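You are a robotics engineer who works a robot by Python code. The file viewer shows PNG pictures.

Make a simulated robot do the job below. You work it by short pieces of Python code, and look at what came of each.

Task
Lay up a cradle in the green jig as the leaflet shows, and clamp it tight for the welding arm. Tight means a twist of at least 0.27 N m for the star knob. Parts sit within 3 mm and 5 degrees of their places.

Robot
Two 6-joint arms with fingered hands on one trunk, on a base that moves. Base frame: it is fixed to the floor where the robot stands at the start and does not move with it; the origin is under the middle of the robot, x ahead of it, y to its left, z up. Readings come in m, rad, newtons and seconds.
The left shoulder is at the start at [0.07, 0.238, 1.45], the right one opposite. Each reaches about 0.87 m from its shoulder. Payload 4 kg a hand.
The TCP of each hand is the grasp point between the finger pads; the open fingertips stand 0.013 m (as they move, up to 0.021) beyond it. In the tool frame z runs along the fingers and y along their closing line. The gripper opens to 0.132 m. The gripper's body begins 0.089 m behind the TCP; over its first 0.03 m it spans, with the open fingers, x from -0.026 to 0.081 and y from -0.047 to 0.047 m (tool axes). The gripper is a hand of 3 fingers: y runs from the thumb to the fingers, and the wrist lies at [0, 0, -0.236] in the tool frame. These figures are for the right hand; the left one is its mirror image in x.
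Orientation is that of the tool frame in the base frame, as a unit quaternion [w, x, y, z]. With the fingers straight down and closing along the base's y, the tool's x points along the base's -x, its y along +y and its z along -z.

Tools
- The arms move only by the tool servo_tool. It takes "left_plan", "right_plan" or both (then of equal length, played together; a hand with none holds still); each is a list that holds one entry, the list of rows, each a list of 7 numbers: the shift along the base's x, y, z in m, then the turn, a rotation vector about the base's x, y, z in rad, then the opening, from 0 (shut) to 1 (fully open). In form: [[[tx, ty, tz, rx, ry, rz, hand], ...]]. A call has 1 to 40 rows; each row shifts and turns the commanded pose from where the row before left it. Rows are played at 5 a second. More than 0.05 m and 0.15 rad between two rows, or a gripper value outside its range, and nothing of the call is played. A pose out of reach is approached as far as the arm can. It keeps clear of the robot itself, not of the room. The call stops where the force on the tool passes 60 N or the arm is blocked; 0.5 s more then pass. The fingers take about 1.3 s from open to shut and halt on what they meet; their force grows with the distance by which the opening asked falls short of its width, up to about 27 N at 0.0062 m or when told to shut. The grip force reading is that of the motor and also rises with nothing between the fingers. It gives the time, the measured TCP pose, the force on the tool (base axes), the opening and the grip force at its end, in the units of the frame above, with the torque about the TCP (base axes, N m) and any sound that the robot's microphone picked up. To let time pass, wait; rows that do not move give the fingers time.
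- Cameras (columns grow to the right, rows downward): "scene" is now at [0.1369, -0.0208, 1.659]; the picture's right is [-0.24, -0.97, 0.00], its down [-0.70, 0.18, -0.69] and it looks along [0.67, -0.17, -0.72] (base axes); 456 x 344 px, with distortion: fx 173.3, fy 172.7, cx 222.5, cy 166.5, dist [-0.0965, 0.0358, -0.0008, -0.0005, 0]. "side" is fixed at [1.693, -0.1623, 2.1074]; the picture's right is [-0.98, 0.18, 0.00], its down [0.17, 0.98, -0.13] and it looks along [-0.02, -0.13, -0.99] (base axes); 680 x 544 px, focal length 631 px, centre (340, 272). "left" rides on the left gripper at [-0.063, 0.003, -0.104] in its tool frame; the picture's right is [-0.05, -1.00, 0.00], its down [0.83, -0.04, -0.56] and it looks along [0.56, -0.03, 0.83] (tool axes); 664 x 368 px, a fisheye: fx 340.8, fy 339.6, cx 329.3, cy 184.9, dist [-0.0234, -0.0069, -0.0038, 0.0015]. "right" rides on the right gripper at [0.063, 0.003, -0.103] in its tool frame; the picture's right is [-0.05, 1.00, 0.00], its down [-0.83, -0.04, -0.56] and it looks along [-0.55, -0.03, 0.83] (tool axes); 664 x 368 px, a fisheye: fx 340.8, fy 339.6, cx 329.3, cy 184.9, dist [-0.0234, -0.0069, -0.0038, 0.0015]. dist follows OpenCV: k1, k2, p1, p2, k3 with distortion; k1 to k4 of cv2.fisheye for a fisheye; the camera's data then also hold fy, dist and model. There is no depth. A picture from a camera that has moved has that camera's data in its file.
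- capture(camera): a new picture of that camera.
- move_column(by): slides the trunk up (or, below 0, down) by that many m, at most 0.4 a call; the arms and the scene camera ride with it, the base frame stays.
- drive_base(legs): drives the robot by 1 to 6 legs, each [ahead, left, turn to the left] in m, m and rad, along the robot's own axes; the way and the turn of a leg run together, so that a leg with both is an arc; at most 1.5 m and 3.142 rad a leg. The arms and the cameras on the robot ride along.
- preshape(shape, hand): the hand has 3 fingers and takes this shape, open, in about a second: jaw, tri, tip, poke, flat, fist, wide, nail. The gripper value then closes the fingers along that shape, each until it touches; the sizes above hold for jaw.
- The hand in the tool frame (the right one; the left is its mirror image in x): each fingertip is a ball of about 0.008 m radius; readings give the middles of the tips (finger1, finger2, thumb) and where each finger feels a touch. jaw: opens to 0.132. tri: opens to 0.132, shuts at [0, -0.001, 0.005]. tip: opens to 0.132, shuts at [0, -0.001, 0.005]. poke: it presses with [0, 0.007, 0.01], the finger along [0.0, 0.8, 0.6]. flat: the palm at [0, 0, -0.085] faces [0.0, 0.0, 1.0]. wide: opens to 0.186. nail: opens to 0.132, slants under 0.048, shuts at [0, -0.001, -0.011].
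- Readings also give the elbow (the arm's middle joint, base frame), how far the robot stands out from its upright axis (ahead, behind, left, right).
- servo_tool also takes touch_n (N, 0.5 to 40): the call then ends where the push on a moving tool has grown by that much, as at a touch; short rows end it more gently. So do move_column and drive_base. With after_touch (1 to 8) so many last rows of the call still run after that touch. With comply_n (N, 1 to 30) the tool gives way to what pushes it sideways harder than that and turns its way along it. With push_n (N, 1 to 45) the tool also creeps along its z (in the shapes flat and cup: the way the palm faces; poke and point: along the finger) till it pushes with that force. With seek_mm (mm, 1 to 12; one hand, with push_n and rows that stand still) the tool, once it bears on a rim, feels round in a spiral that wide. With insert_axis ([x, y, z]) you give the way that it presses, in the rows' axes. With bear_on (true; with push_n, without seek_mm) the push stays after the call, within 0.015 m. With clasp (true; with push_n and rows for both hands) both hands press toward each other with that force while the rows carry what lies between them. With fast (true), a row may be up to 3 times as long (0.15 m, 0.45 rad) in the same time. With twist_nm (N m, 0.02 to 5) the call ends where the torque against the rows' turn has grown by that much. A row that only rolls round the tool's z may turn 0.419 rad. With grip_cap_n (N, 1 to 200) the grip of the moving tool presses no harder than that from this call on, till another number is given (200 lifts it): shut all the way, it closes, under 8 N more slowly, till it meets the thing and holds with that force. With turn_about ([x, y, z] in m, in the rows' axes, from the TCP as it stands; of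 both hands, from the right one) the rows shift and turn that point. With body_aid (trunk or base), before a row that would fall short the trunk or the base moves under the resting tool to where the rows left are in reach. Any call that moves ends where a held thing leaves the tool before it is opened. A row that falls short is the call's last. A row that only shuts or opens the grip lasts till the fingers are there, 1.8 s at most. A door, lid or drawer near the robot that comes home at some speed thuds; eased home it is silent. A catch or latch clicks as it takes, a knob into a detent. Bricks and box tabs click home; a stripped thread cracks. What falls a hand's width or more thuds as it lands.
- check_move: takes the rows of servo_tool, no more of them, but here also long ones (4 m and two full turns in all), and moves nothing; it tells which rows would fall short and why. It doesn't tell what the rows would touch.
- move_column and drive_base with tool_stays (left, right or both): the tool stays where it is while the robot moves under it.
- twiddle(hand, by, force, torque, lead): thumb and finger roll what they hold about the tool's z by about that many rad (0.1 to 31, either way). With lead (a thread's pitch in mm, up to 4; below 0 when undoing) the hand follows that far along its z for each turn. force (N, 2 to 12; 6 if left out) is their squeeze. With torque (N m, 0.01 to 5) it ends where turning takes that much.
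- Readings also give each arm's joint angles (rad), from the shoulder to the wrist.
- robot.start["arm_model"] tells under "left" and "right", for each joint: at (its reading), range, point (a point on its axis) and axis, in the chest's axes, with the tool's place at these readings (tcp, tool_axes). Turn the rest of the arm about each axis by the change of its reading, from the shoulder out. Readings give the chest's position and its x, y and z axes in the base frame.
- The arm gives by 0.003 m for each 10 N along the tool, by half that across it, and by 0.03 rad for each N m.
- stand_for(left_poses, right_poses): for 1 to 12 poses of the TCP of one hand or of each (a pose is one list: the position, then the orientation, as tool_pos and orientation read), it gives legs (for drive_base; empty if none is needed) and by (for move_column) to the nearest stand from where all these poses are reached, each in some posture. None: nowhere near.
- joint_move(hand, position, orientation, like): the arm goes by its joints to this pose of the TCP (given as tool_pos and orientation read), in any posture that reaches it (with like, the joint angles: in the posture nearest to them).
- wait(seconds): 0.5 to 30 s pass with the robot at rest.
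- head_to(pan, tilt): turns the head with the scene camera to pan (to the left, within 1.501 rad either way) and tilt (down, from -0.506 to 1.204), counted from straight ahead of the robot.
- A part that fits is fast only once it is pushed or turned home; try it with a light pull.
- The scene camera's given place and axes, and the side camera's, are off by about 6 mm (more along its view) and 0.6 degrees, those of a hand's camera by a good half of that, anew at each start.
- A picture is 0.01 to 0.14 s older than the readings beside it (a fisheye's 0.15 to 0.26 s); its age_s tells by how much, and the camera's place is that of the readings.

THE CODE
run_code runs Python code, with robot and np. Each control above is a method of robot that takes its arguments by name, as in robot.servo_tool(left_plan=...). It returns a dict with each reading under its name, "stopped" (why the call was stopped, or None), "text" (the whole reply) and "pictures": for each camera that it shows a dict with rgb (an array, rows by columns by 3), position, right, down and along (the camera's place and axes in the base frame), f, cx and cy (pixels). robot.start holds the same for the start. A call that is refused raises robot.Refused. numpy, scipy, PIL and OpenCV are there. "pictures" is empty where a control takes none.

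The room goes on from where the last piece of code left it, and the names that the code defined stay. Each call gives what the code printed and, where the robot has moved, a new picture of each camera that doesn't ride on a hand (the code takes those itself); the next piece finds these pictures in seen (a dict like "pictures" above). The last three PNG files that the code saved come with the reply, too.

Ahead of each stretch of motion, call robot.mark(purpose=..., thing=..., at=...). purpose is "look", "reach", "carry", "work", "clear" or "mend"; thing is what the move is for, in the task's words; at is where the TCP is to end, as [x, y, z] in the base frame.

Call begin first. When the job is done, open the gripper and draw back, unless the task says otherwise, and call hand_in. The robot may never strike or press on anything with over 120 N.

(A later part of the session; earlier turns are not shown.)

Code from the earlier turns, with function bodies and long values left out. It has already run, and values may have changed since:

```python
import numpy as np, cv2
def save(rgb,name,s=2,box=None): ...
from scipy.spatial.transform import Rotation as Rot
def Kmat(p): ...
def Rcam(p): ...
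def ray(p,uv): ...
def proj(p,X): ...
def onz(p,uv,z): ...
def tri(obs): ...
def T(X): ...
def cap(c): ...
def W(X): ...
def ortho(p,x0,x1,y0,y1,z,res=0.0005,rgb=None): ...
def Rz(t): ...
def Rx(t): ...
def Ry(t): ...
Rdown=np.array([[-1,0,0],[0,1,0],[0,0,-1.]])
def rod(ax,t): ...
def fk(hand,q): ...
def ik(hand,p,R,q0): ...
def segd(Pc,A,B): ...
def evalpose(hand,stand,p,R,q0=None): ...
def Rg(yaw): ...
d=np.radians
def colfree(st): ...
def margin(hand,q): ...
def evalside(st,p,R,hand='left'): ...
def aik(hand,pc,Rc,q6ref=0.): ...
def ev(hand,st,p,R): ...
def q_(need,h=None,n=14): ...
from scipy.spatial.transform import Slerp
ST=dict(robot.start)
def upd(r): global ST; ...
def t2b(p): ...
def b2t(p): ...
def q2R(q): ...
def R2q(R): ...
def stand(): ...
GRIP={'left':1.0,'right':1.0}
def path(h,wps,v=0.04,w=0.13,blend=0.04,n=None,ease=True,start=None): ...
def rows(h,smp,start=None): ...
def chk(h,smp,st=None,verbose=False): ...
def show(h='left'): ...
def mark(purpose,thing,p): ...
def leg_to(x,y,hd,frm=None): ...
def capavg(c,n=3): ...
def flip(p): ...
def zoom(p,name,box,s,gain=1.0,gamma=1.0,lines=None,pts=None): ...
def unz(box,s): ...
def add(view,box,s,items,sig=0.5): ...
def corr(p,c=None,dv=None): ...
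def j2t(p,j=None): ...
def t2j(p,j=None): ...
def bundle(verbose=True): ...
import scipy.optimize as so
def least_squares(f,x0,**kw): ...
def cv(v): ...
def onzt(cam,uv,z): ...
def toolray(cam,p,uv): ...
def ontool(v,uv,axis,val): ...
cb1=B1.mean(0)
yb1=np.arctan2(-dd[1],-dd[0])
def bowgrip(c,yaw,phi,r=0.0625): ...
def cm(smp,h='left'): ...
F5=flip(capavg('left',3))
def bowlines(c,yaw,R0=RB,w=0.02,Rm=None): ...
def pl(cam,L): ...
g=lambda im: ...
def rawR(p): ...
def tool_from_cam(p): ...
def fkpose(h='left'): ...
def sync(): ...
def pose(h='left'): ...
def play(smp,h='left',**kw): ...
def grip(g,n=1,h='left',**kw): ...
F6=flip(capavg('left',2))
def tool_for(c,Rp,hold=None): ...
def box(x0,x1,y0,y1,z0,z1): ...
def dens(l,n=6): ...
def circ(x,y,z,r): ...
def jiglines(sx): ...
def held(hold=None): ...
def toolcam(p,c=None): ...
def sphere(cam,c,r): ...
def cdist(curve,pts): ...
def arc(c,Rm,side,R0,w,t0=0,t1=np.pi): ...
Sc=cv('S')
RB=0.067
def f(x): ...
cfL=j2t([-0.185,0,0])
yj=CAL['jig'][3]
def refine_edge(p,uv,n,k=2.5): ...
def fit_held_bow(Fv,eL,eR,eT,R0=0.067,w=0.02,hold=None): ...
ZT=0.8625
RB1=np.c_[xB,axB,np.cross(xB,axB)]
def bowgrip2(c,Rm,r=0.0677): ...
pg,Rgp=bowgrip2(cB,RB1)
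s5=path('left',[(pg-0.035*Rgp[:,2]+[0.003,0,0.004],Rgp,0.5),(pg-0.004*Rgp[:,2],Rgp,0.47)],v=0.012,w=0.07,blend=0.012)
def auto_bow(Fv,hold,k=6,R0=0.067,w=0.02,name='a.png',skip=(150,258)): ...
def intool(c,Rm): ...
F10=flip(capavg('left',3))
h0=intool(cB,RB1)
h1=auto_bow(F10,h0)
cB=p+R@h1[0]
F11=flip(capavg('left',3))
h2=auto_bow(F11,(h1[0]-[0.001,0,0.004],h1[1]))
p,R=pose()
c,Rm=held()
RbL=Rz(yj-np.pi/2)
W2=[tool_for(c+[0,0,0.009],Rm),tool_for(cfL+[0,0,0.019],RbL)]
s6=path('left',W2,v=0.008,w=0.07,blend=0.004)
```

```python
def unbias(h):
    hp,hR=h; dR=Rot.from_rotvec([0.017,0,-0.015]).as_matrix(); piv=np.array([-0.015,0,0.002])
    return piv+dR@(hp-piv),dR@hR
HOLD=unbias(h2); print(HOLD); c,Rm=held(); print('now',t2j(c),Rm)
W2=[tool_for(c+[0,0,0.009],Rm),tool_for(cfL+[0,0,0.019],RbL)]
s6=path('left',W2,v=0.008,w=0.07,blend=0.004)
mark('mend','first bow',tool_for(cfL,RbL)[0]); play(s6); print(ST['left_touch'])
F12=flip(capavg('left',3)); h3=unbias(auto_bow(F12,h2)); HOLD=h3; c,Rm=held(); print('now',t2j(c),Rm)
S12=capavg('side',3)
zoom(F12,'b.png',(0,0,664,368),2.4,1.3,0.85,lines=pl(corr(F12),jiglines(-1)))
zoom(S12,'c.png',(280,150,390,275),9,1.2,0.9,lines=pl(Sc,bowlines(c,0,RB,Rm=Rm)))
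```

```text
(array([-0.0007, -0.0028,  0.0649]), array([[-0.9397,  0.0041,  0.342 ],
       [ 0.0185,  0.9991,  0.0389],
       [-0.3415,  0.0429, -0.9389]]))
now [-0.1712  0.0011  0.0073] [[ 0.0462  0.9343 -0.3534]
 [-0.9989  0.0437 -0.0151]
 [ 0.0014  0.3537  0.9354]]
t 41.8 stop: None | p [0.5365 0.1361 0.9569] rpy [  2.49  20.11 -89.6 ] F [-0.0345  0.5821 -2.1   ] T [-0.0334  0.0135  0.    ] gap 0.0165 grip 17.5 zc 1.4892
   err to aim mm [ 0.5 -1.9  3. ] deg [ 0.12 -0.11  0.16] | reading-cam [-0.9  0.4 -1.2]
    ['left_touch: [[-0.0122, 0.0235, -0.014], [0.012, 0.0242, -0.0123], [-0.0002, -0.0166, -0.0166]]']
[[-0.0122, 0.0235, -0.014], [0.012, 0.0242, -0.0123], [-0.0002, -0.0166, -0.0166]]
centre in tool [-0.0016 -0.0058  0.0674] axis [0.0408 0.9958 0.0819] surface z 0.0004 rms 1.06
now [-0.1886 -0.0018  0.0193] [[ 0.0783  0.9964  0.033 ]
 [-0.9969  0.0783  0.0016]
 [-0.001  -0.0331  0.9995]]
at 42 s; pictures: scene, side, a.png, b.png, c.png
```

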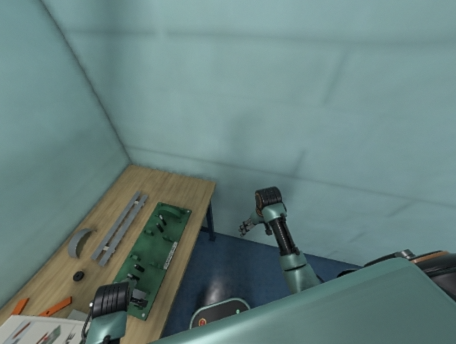

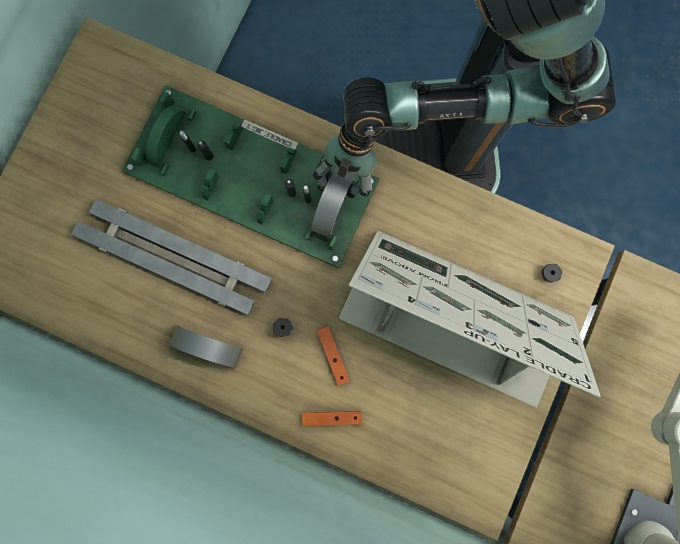

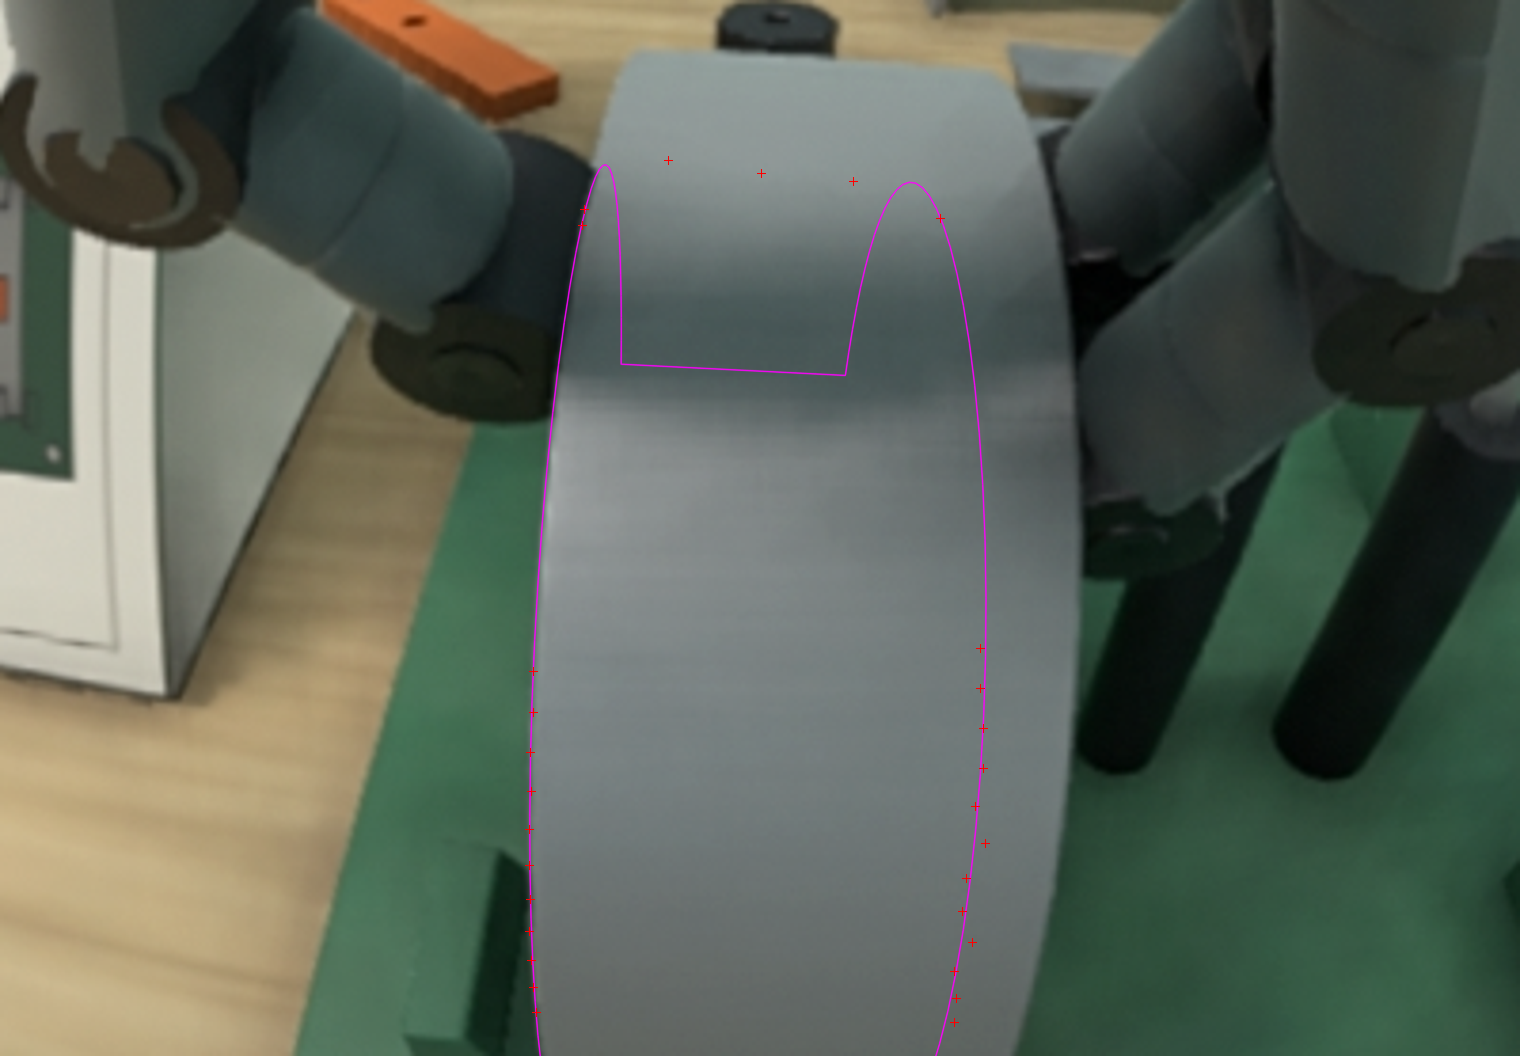

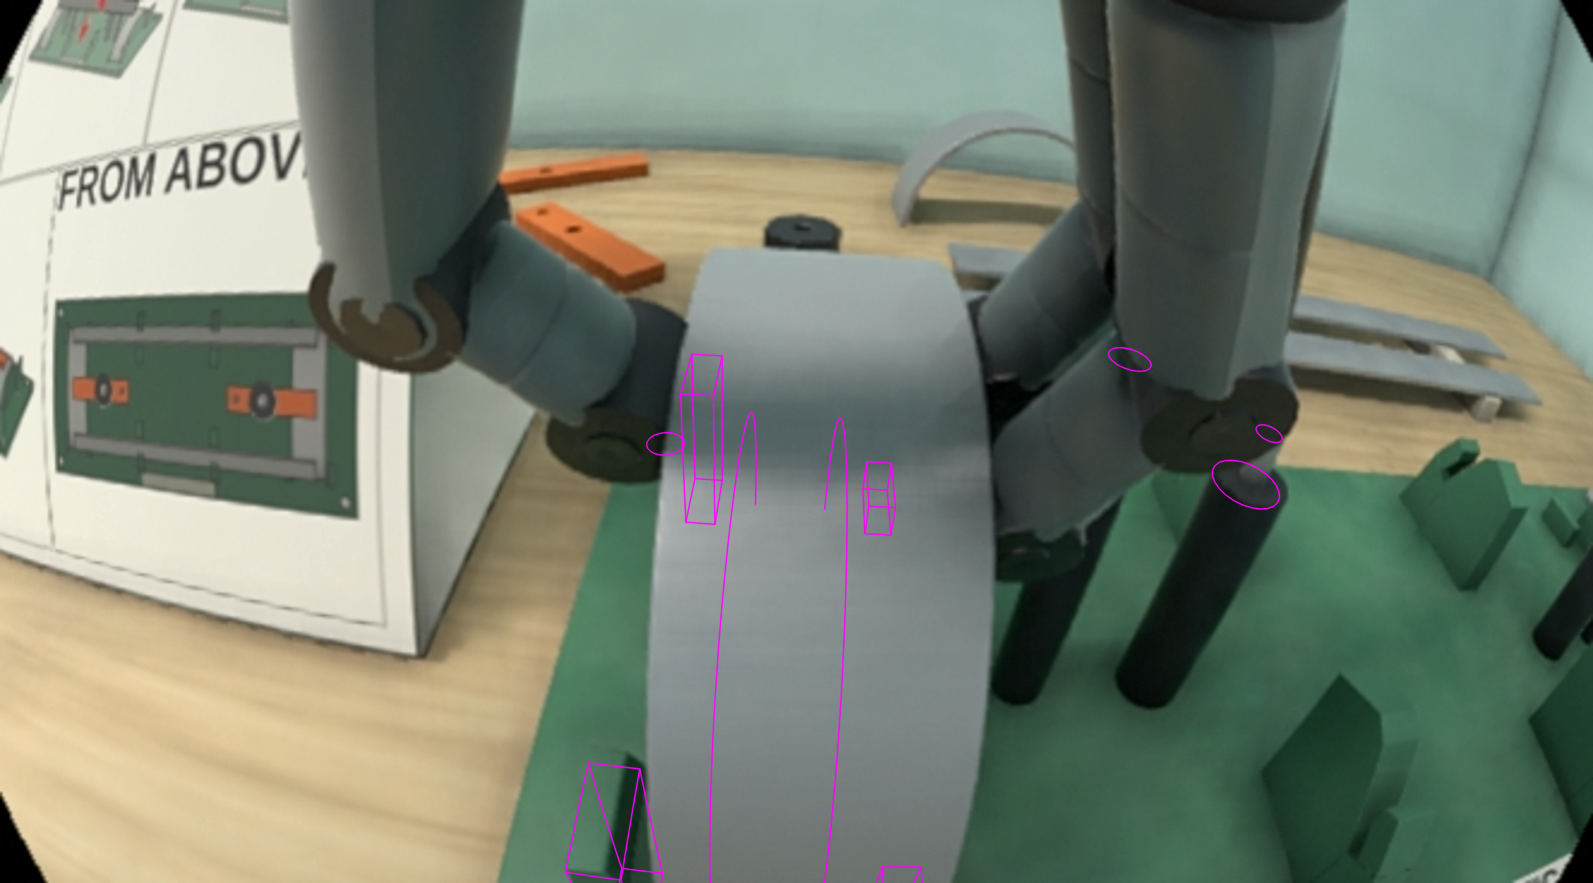

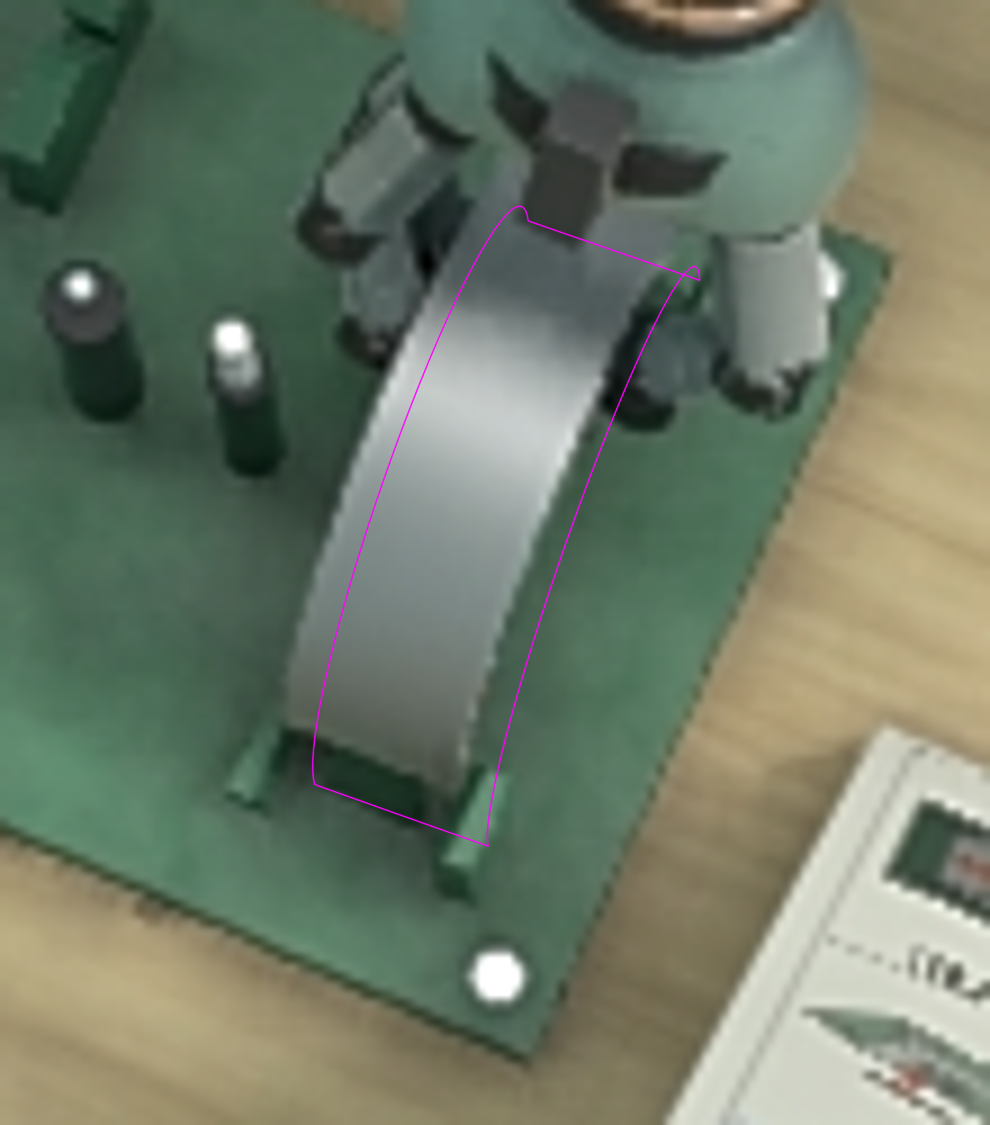

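```python
print(ST['left_fingertips'])
hh=(h2[0]+[0.002,0.004,-0.0165],h2[1])
F12=flip(capavg('left',3)); h3r=auto_bow(F12,hh,k=8,skip=(0,0)); HOLD=unbias(h3r); c,Rm=held(); print('now',t2j(c),Rm)
S12=capavg('side',3)
zoom(S12,'c.png',(280,150,390,275),9,1.2,0.9,lines=pl(Sc,bowlines(c,0,RB,Rm=Rm)))
```

```text
[[-0.0117, 0.0124, 0.003], [0.0113, 0.0129, 0.0034], [0.0, -0.0109, 0.0016]]
centre in tool [-0.0023  0.0005  0.0465] axis [0.0143 0.9983 0.0565] surface z -0.0205 rms 0.46
now [-0.1829 -0.0096  0.0389] [[ 0.0448  0.9988  0.0183]
 [-0.999   0.0448 -0.0006]
 [-0.0014 -0.0182  0.9998]]
at 42 s; pictures: a.png, c.png
```

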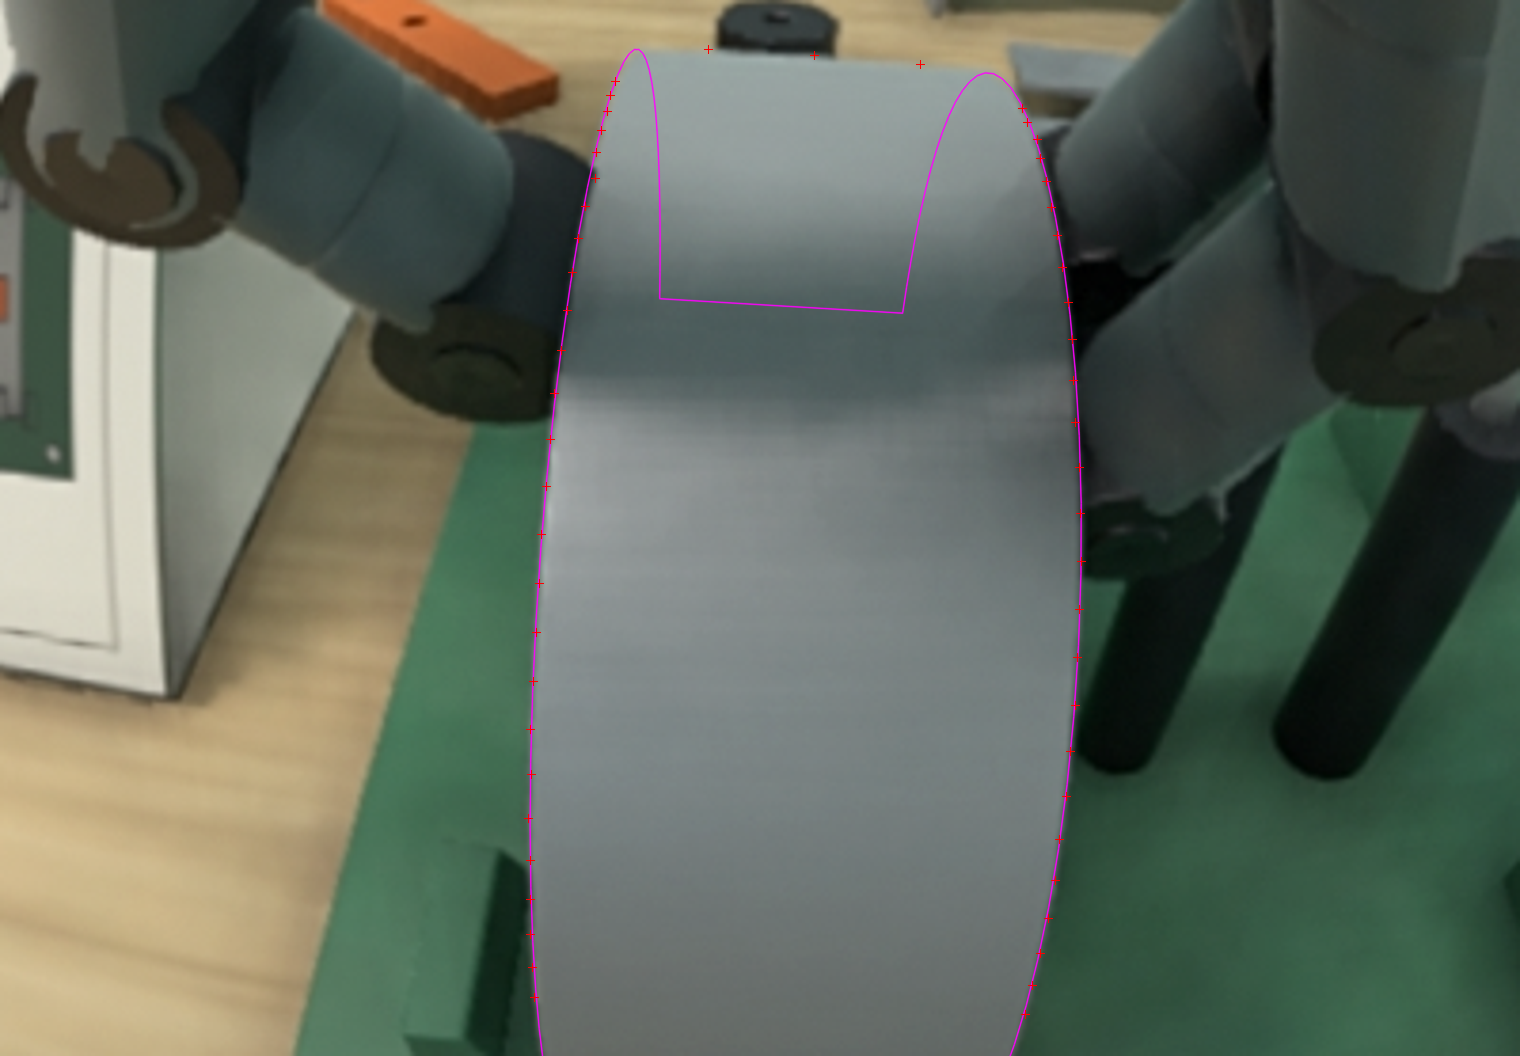

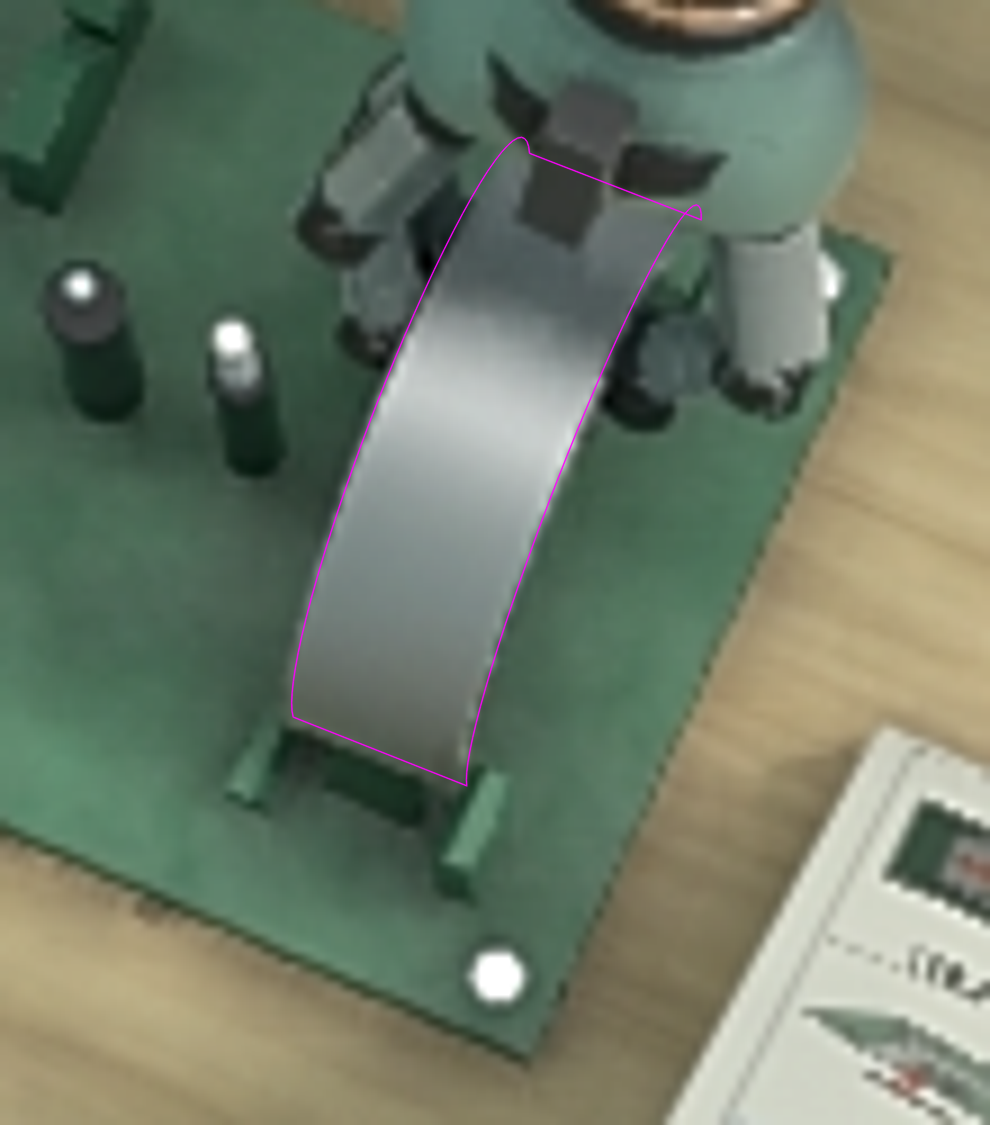

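```python
def bowpose(cj,alpha,x0=-0.1855):
    return j2t([x0,cj[0],cj[1]]), Rz(yj)@Rx(-alpha)@Rz(-np.pi/2)
# blend the hand camera's estimate with the side camera's view of the far foot
hp,hR=HOLD; dR=Rot.from_rotvec(hR[:,2]*d(-0.7)).as_matrix(); HOLD=(hp,dR@hR)
c,Rm=held(); print(t2j(c),Rm)
cH,RH=bowpose((0.006,0.040),d(22))
s7=path('left',[tool_for(cH,RH)],v=0.008,w=0.07); chk('left',s7); cm(s7)
for p_,R_,g in s7:
    cc=p_+R_@HOLD[0]; RR=R_@HOLD[1]; ff=t2j(cc+RR@[-0.063,0,0]); tp=t2j(p_+R_@[0,0,0.003]); print('far foot',ff,'r %.4f'%np.hypot(ff[1],ff[2]),'tips r %.4f'%np.hypot(tp[1],tp[2]))
```

```text
[-0.1829 -0.0096  0.0389] [[ 0.0326  0.9993  0.0183]
 [-0.9995  0.0326 -0.0006]
 [-0.0012 -0.0182  0.9998]]
left rows 8 min margin 0.35 min leaflet clearance 0.067 q6 -0.47 -0.26 max dq 0.14
every row is in reach
far foot [-0.1845  0.0545  0.037 ] r 0.0659 tips r 0.0831
far foot [-0.1847  0.0565  0.0336] r 0.0657 tips r 0.0825
far foot [-0.1848  0.0586  0.0297] r 0.0657 tips r 0.0821
far foot [-0.185   0.0604  0.026 ] r 0.0658 tips r 0.0821
far foot [-0.1852  0.062   0.0225] r 0.0660 tips r 0.0824
far foot [-0.1853  0.0634  0.0192] r 0.0662 tips r 0.0830
far foot [-0.1855  0.0641  0.0173] r 0.0664 tips r 0.0836
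far foot [-0.1855  0.0644  0.0164] r 0.0665 tips r 0.0839
at 42 s; pictures: scene, side
```

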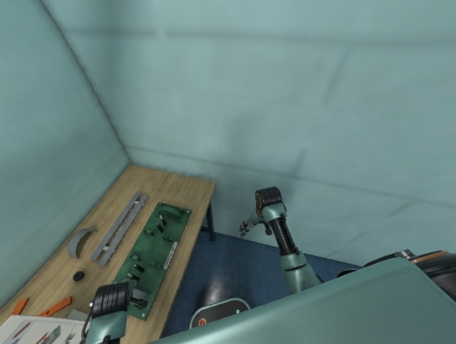

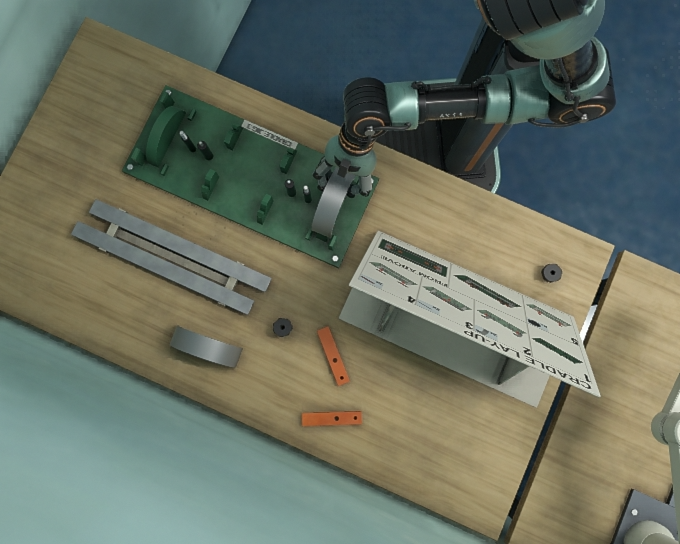

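```python
cH,RH=bowpose((0.007,0.040),d(22))
play(path('left',[tool_for(cH,RH)],v=0.008,w=0.07))
F13=flip(capavg('left',3)); h4r=auto_bow(F13,h3r,k=4,skip=(0,0)); c,Rm=held(); print('now',t2j(c),Rm)
S13=capavg('side',3)
zoom(F13,'b.png',(0,0,664,368),2.4,1.3,0.85,lines=pl(corr(F13),jiglines(-1)))
zoom(S13,'c.png',(295,200,355,260),18,1.3,0.85,lines=pl(Sc,bowlines(c,0,RB,Rm=Rm)+jiglines(-1)[:0]+[j2t(np.array([[x,y,0.0105] for y in(0.053,0.0735)])) for x in(-0.1638,)]))
```

```text
t 44.3 stop: None | p [0.5312 0.1723 0.9586] rpy [  4.4   -2.28 -90.47] F [ 0.4431  0.0606 -1.9   ] T [-0.033  -0.0226 -0.01  ] gap 0.0165 grip 17.8 zc 1.4891
   err to aim mm [-1.3  1.9 -1.3] deg [-0.36 -0.38  0.12] | reading-cam [-0.2 -1.4 -0.8]
    ['left_touch: [[-0.0115, 0.0246, -0.0152], [0.0123, 0.0239, -0.013], [0.0006, -0.0164, -0.0174]]']
centre in tool [-0.003   0.0009  0.0465] axis [0.012  0.999  0.0423] surface z -0.0204 rms 0.52
now [-0.1864  0.0087  0.0387] [[ 0.0067  0.9999 -0.0099]
 [-0.9248  0.01    0.3803]
 [ 0.3804  0.0066  0.9248]]
at 44 s; pictures: scene, side, a.png, b.png, c.png
```

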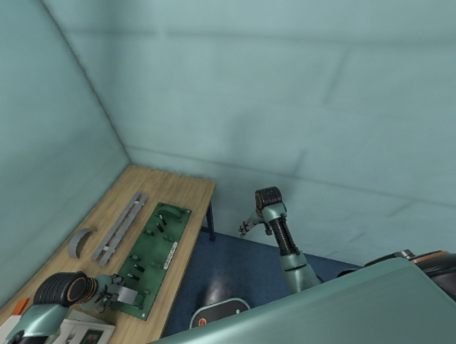

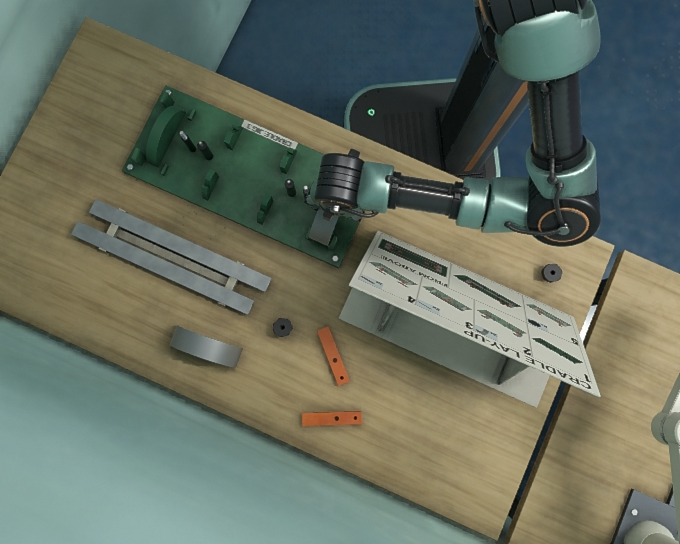

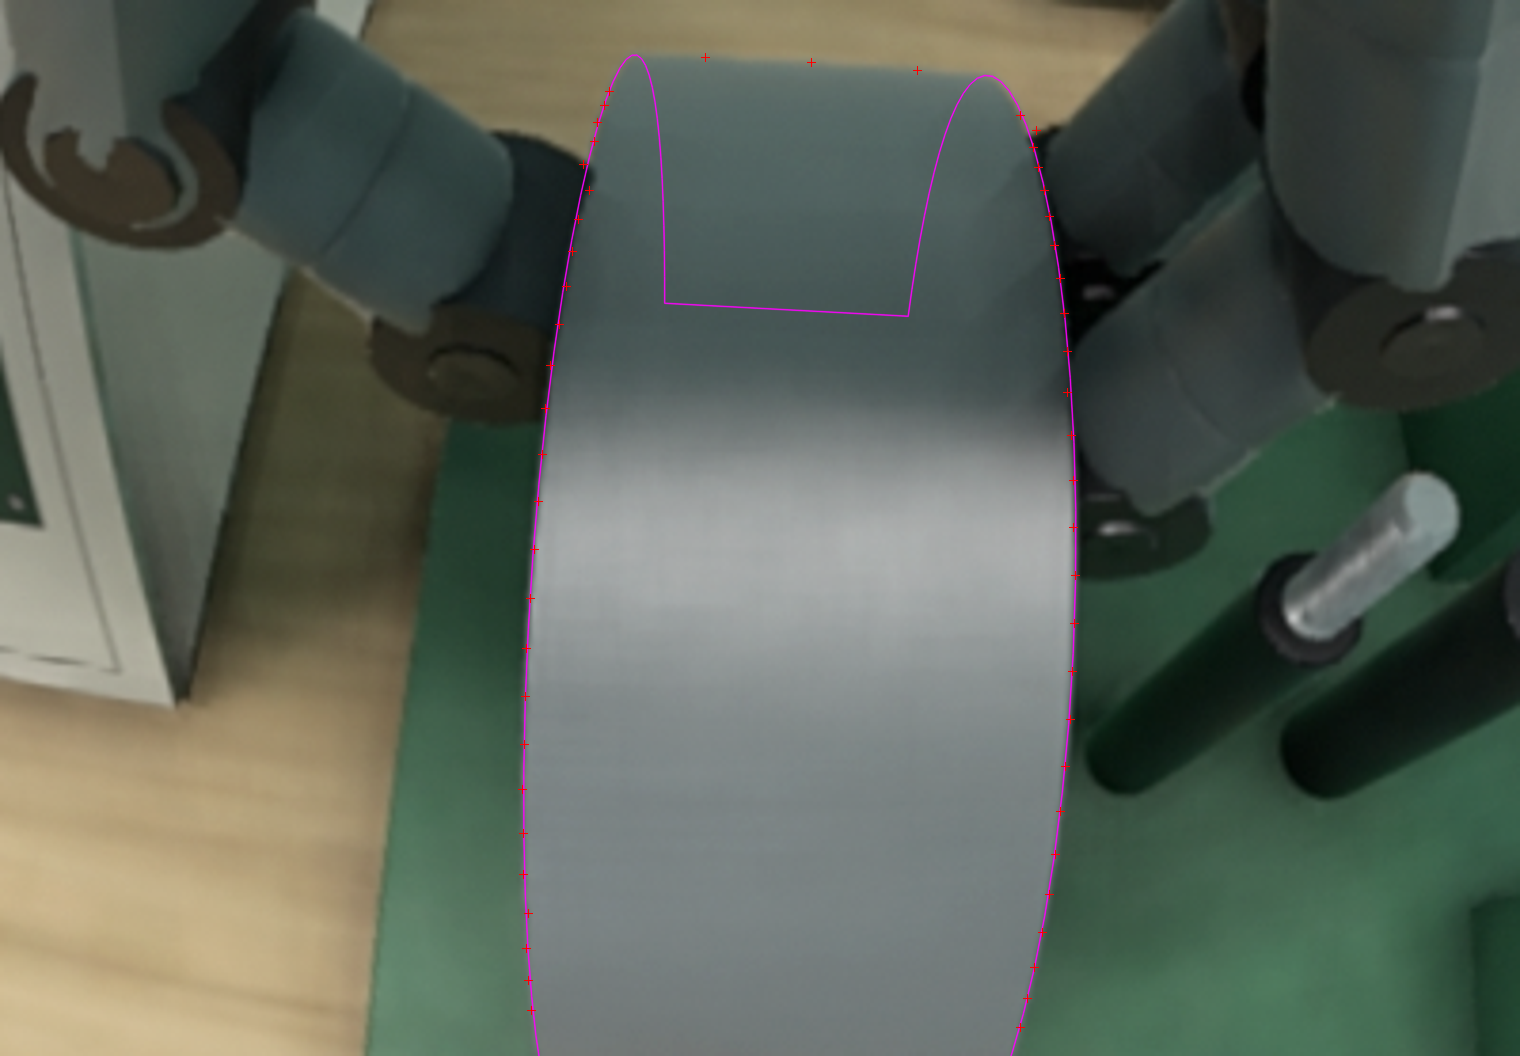

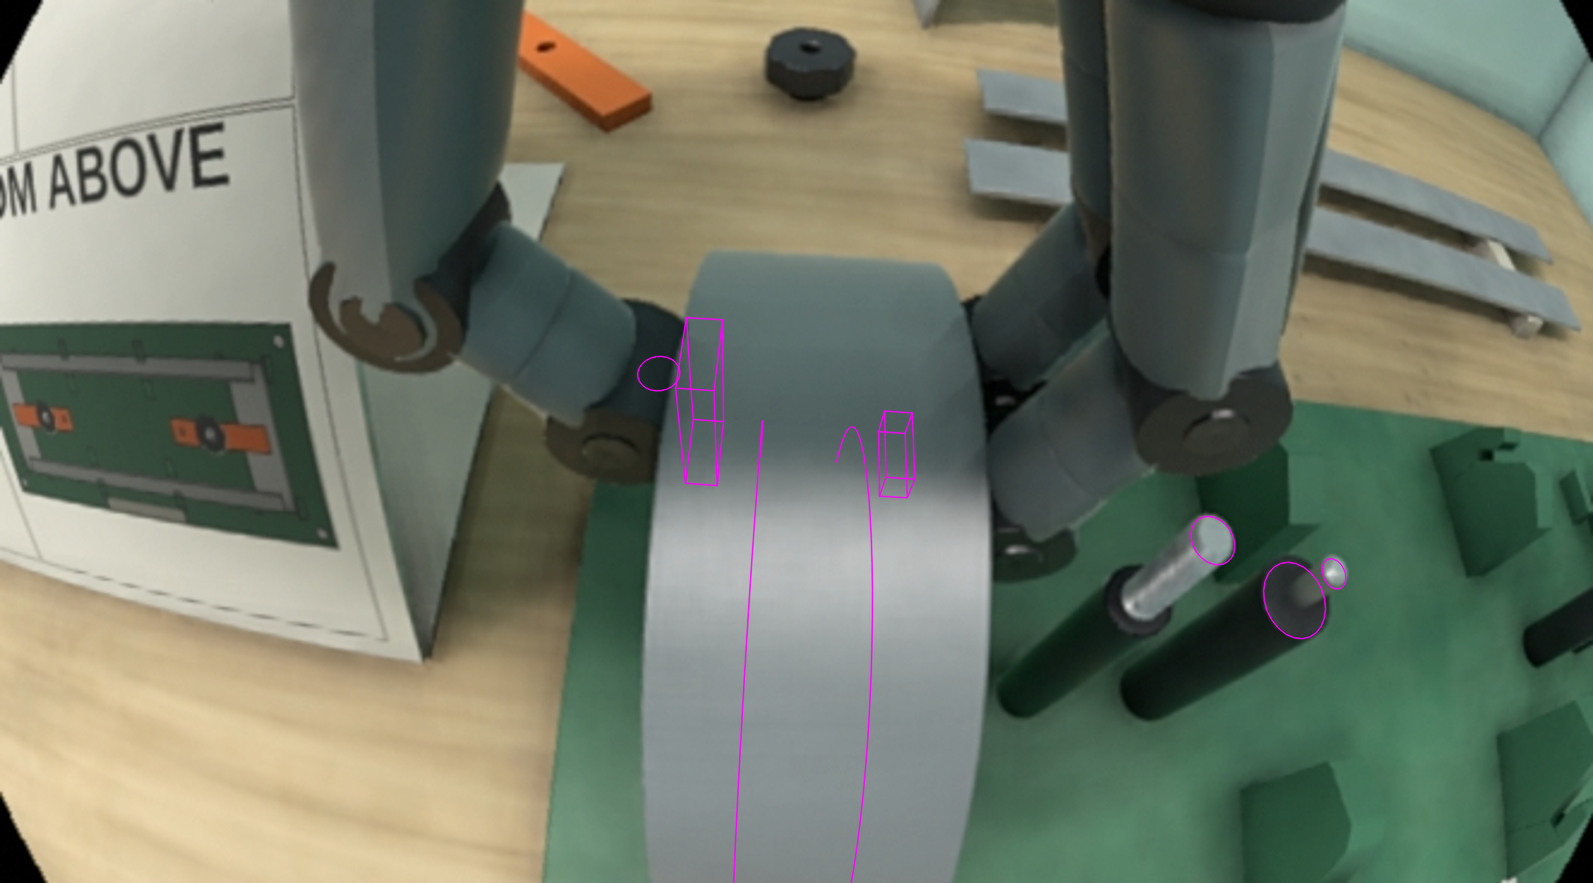

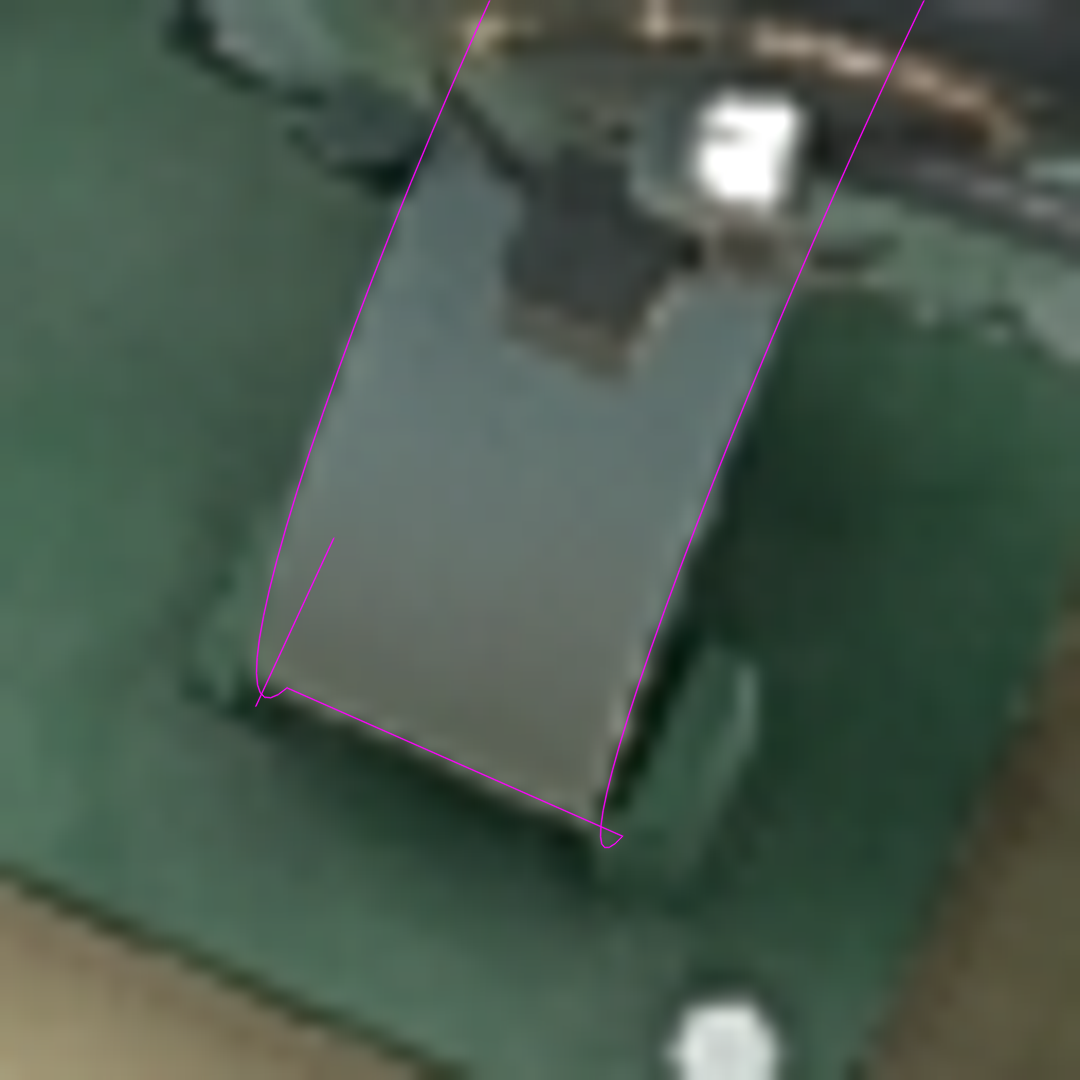

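```python
cH,RH=bowpose((0.0065,0.0295),d(22),x0=-0.1857)
p,R=pose(); ptg,Rtg=tool_for(cH,RH)
play(path('left',[(ptg,R)],n=4,ease=False),touch_n=4)
c,Rm=held(); print('now',t2j(c),Rm, 'far foot',t2j(c+Rm@[-0.065,0,0])); print(ST['left_touch'])
F14=flip(capavg('left',2)); zoom(F14,'b.png',(0,0,664,368),2.4,1.3,0.85,lines=pl(corr(F14),jiglines(-1)+bowlines(c,0,RB,Rm=Rm)))
```

```text
t 45.4 stop: None | p [0.5332 0.169  0.9503] rpy [  4.3   -2.22 -90.5 ] F [-0.2215 -0.0303 -2.3   ] T [0.0165 0.0113 0.02  ] gap 0.0165 grip 18.1 zc 1.4891
   err to aim mm [ 0.9 -0.9  0.8] deg [ 0.06  0.1  -0.04] | reading-cam [-2.  -0.7 -1.7]
    ['left_touch: [[-0.0117, 0.0241, -0.0138], [0.0125, 0.0228, -0.0133], [0.0001, -0.0159, -0.017]]']
now [-0.1846  0.0054  0.0303] [[ 0.0068  0.9999 -0.0081]
 [-0.9252  0.0093  0.3794]
 [ 0.3795  0.0049  0.9252]] far foot [-0.1846  0.0655  0.0057]
[[-0.0117, 0.0241, -0.0138], [0.0125, 0.0228, -0.0133], [0.0001, -0.0159, -0.017]]
at 45 s; pictures: scene, side, b.png
```

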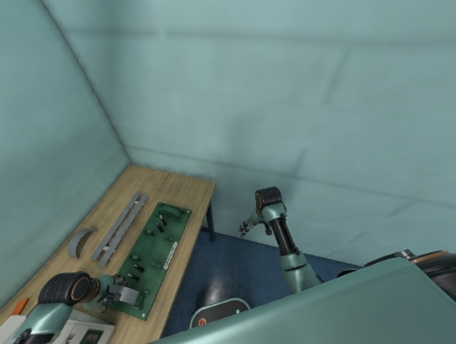

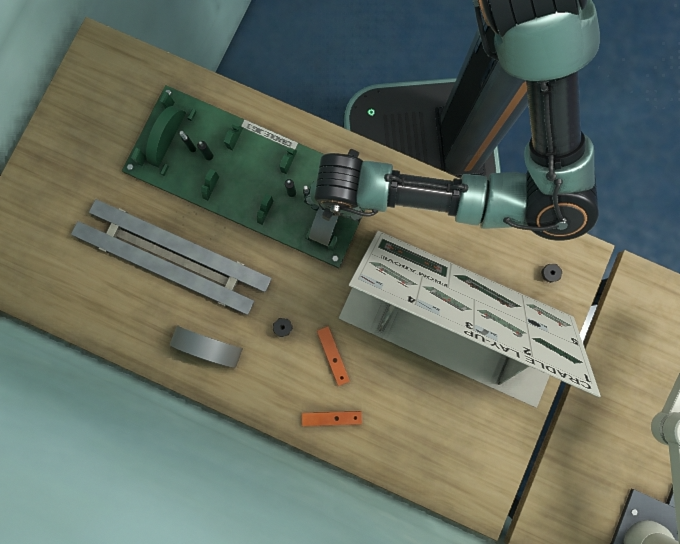

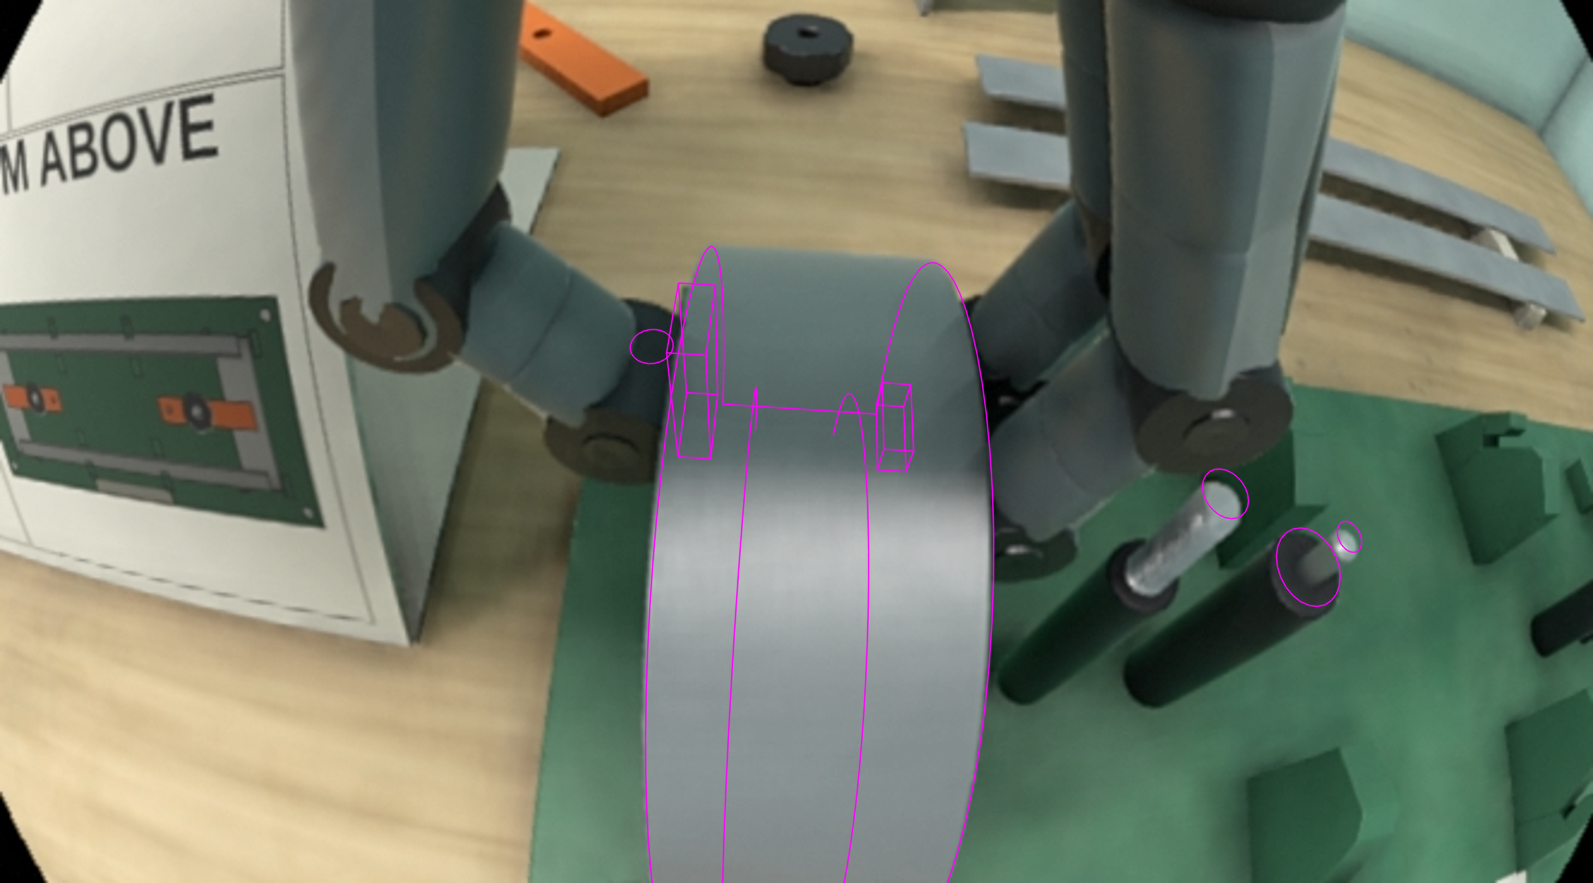

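```python
p,R=pose(); print(t2j(p))
Rf=Rz(yj)@Rx(d(20))@Rz(-np.pi/2)@Rdown@Rx(d(-3)); pf=j2t([-0.1868,0,0])-0.058*(Rz(yj)@Rx(d(20))@[0,0,-1.]); print(t2j(pf),Rot.from_matrix(Rf@R.T).as_rotvec())
sA=[(p+[-0.0003,0,0],R,g) for g in(0.165,0.19,0.21,0.222)]
GRIP['left']=0.222
sB=path('left',[((p+pf)/2+[0,-0.002,0.003],None,0.235),(pf,Rf,0.26)],start=(sA[-1][0],R),v=0.005,w=0.05,blend=0.01)
sl=Slerp([0,1],Rot.from_matrix([R,Rf])); L_=np.linalg.norm(pf-p)
sB=[(pp,sl(min(1,np.linalg.norm(pp-p)/L_)).as_matrix(),g) for pp,_,g in sB]
chk('left',sA+sB); 
play(sA+sB); print(ST['left_fingertips'])
F15=flip(capavg('left',2)); zoom(F15,'b.png',(0,0,664,368),2.4,1.3,0.85,lines=pl(corr(F15),jiglines(-1)+bowlines(cfL,0,RB,Rm=RbL)))
S15=capavg('side',3); zoom(S15,'c.png',(280,150,390,275),9,1.2,0.9,lines=pl(Sc,bowlines(cfL,0,RB,Rm=RbL)))
```

```text
[-0.1875  0.0095  0.0766]
[-0.1868 -0.0198  0.0545] [0.3878 0.0223 0.0198]
left rows 18 min margin 0.42 min leaflet clearance 0.064 q6 -0.44 -0.29 max dq 0.11
t 50.5 stop: None | p [0.5352 0.1393 0.9285] rpy [  2.63  20.07 -89.72] F [ 1.0294 -0.2654  0.    ] T [-0.003   0.0222  0.03  ] gap 0.0318 grip 0.0 zc 1.4885
   err to aim mm [ 1.1 -0.4  0.3] deg [ 0.07  0.35 -0.04] | reading-cam [-1.4 -0.7  0.2]
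    ['left_touch: [-, [0.0127, 0.0212, -0.0017], -]']
[[-0.0121, 0.0257, 0.0061], [0.0122, 0.0244, 0.0054], [0.0006, -0.0265, 0.0038]]
at 51 s; pictures: scene, side, b.png, c.png
```

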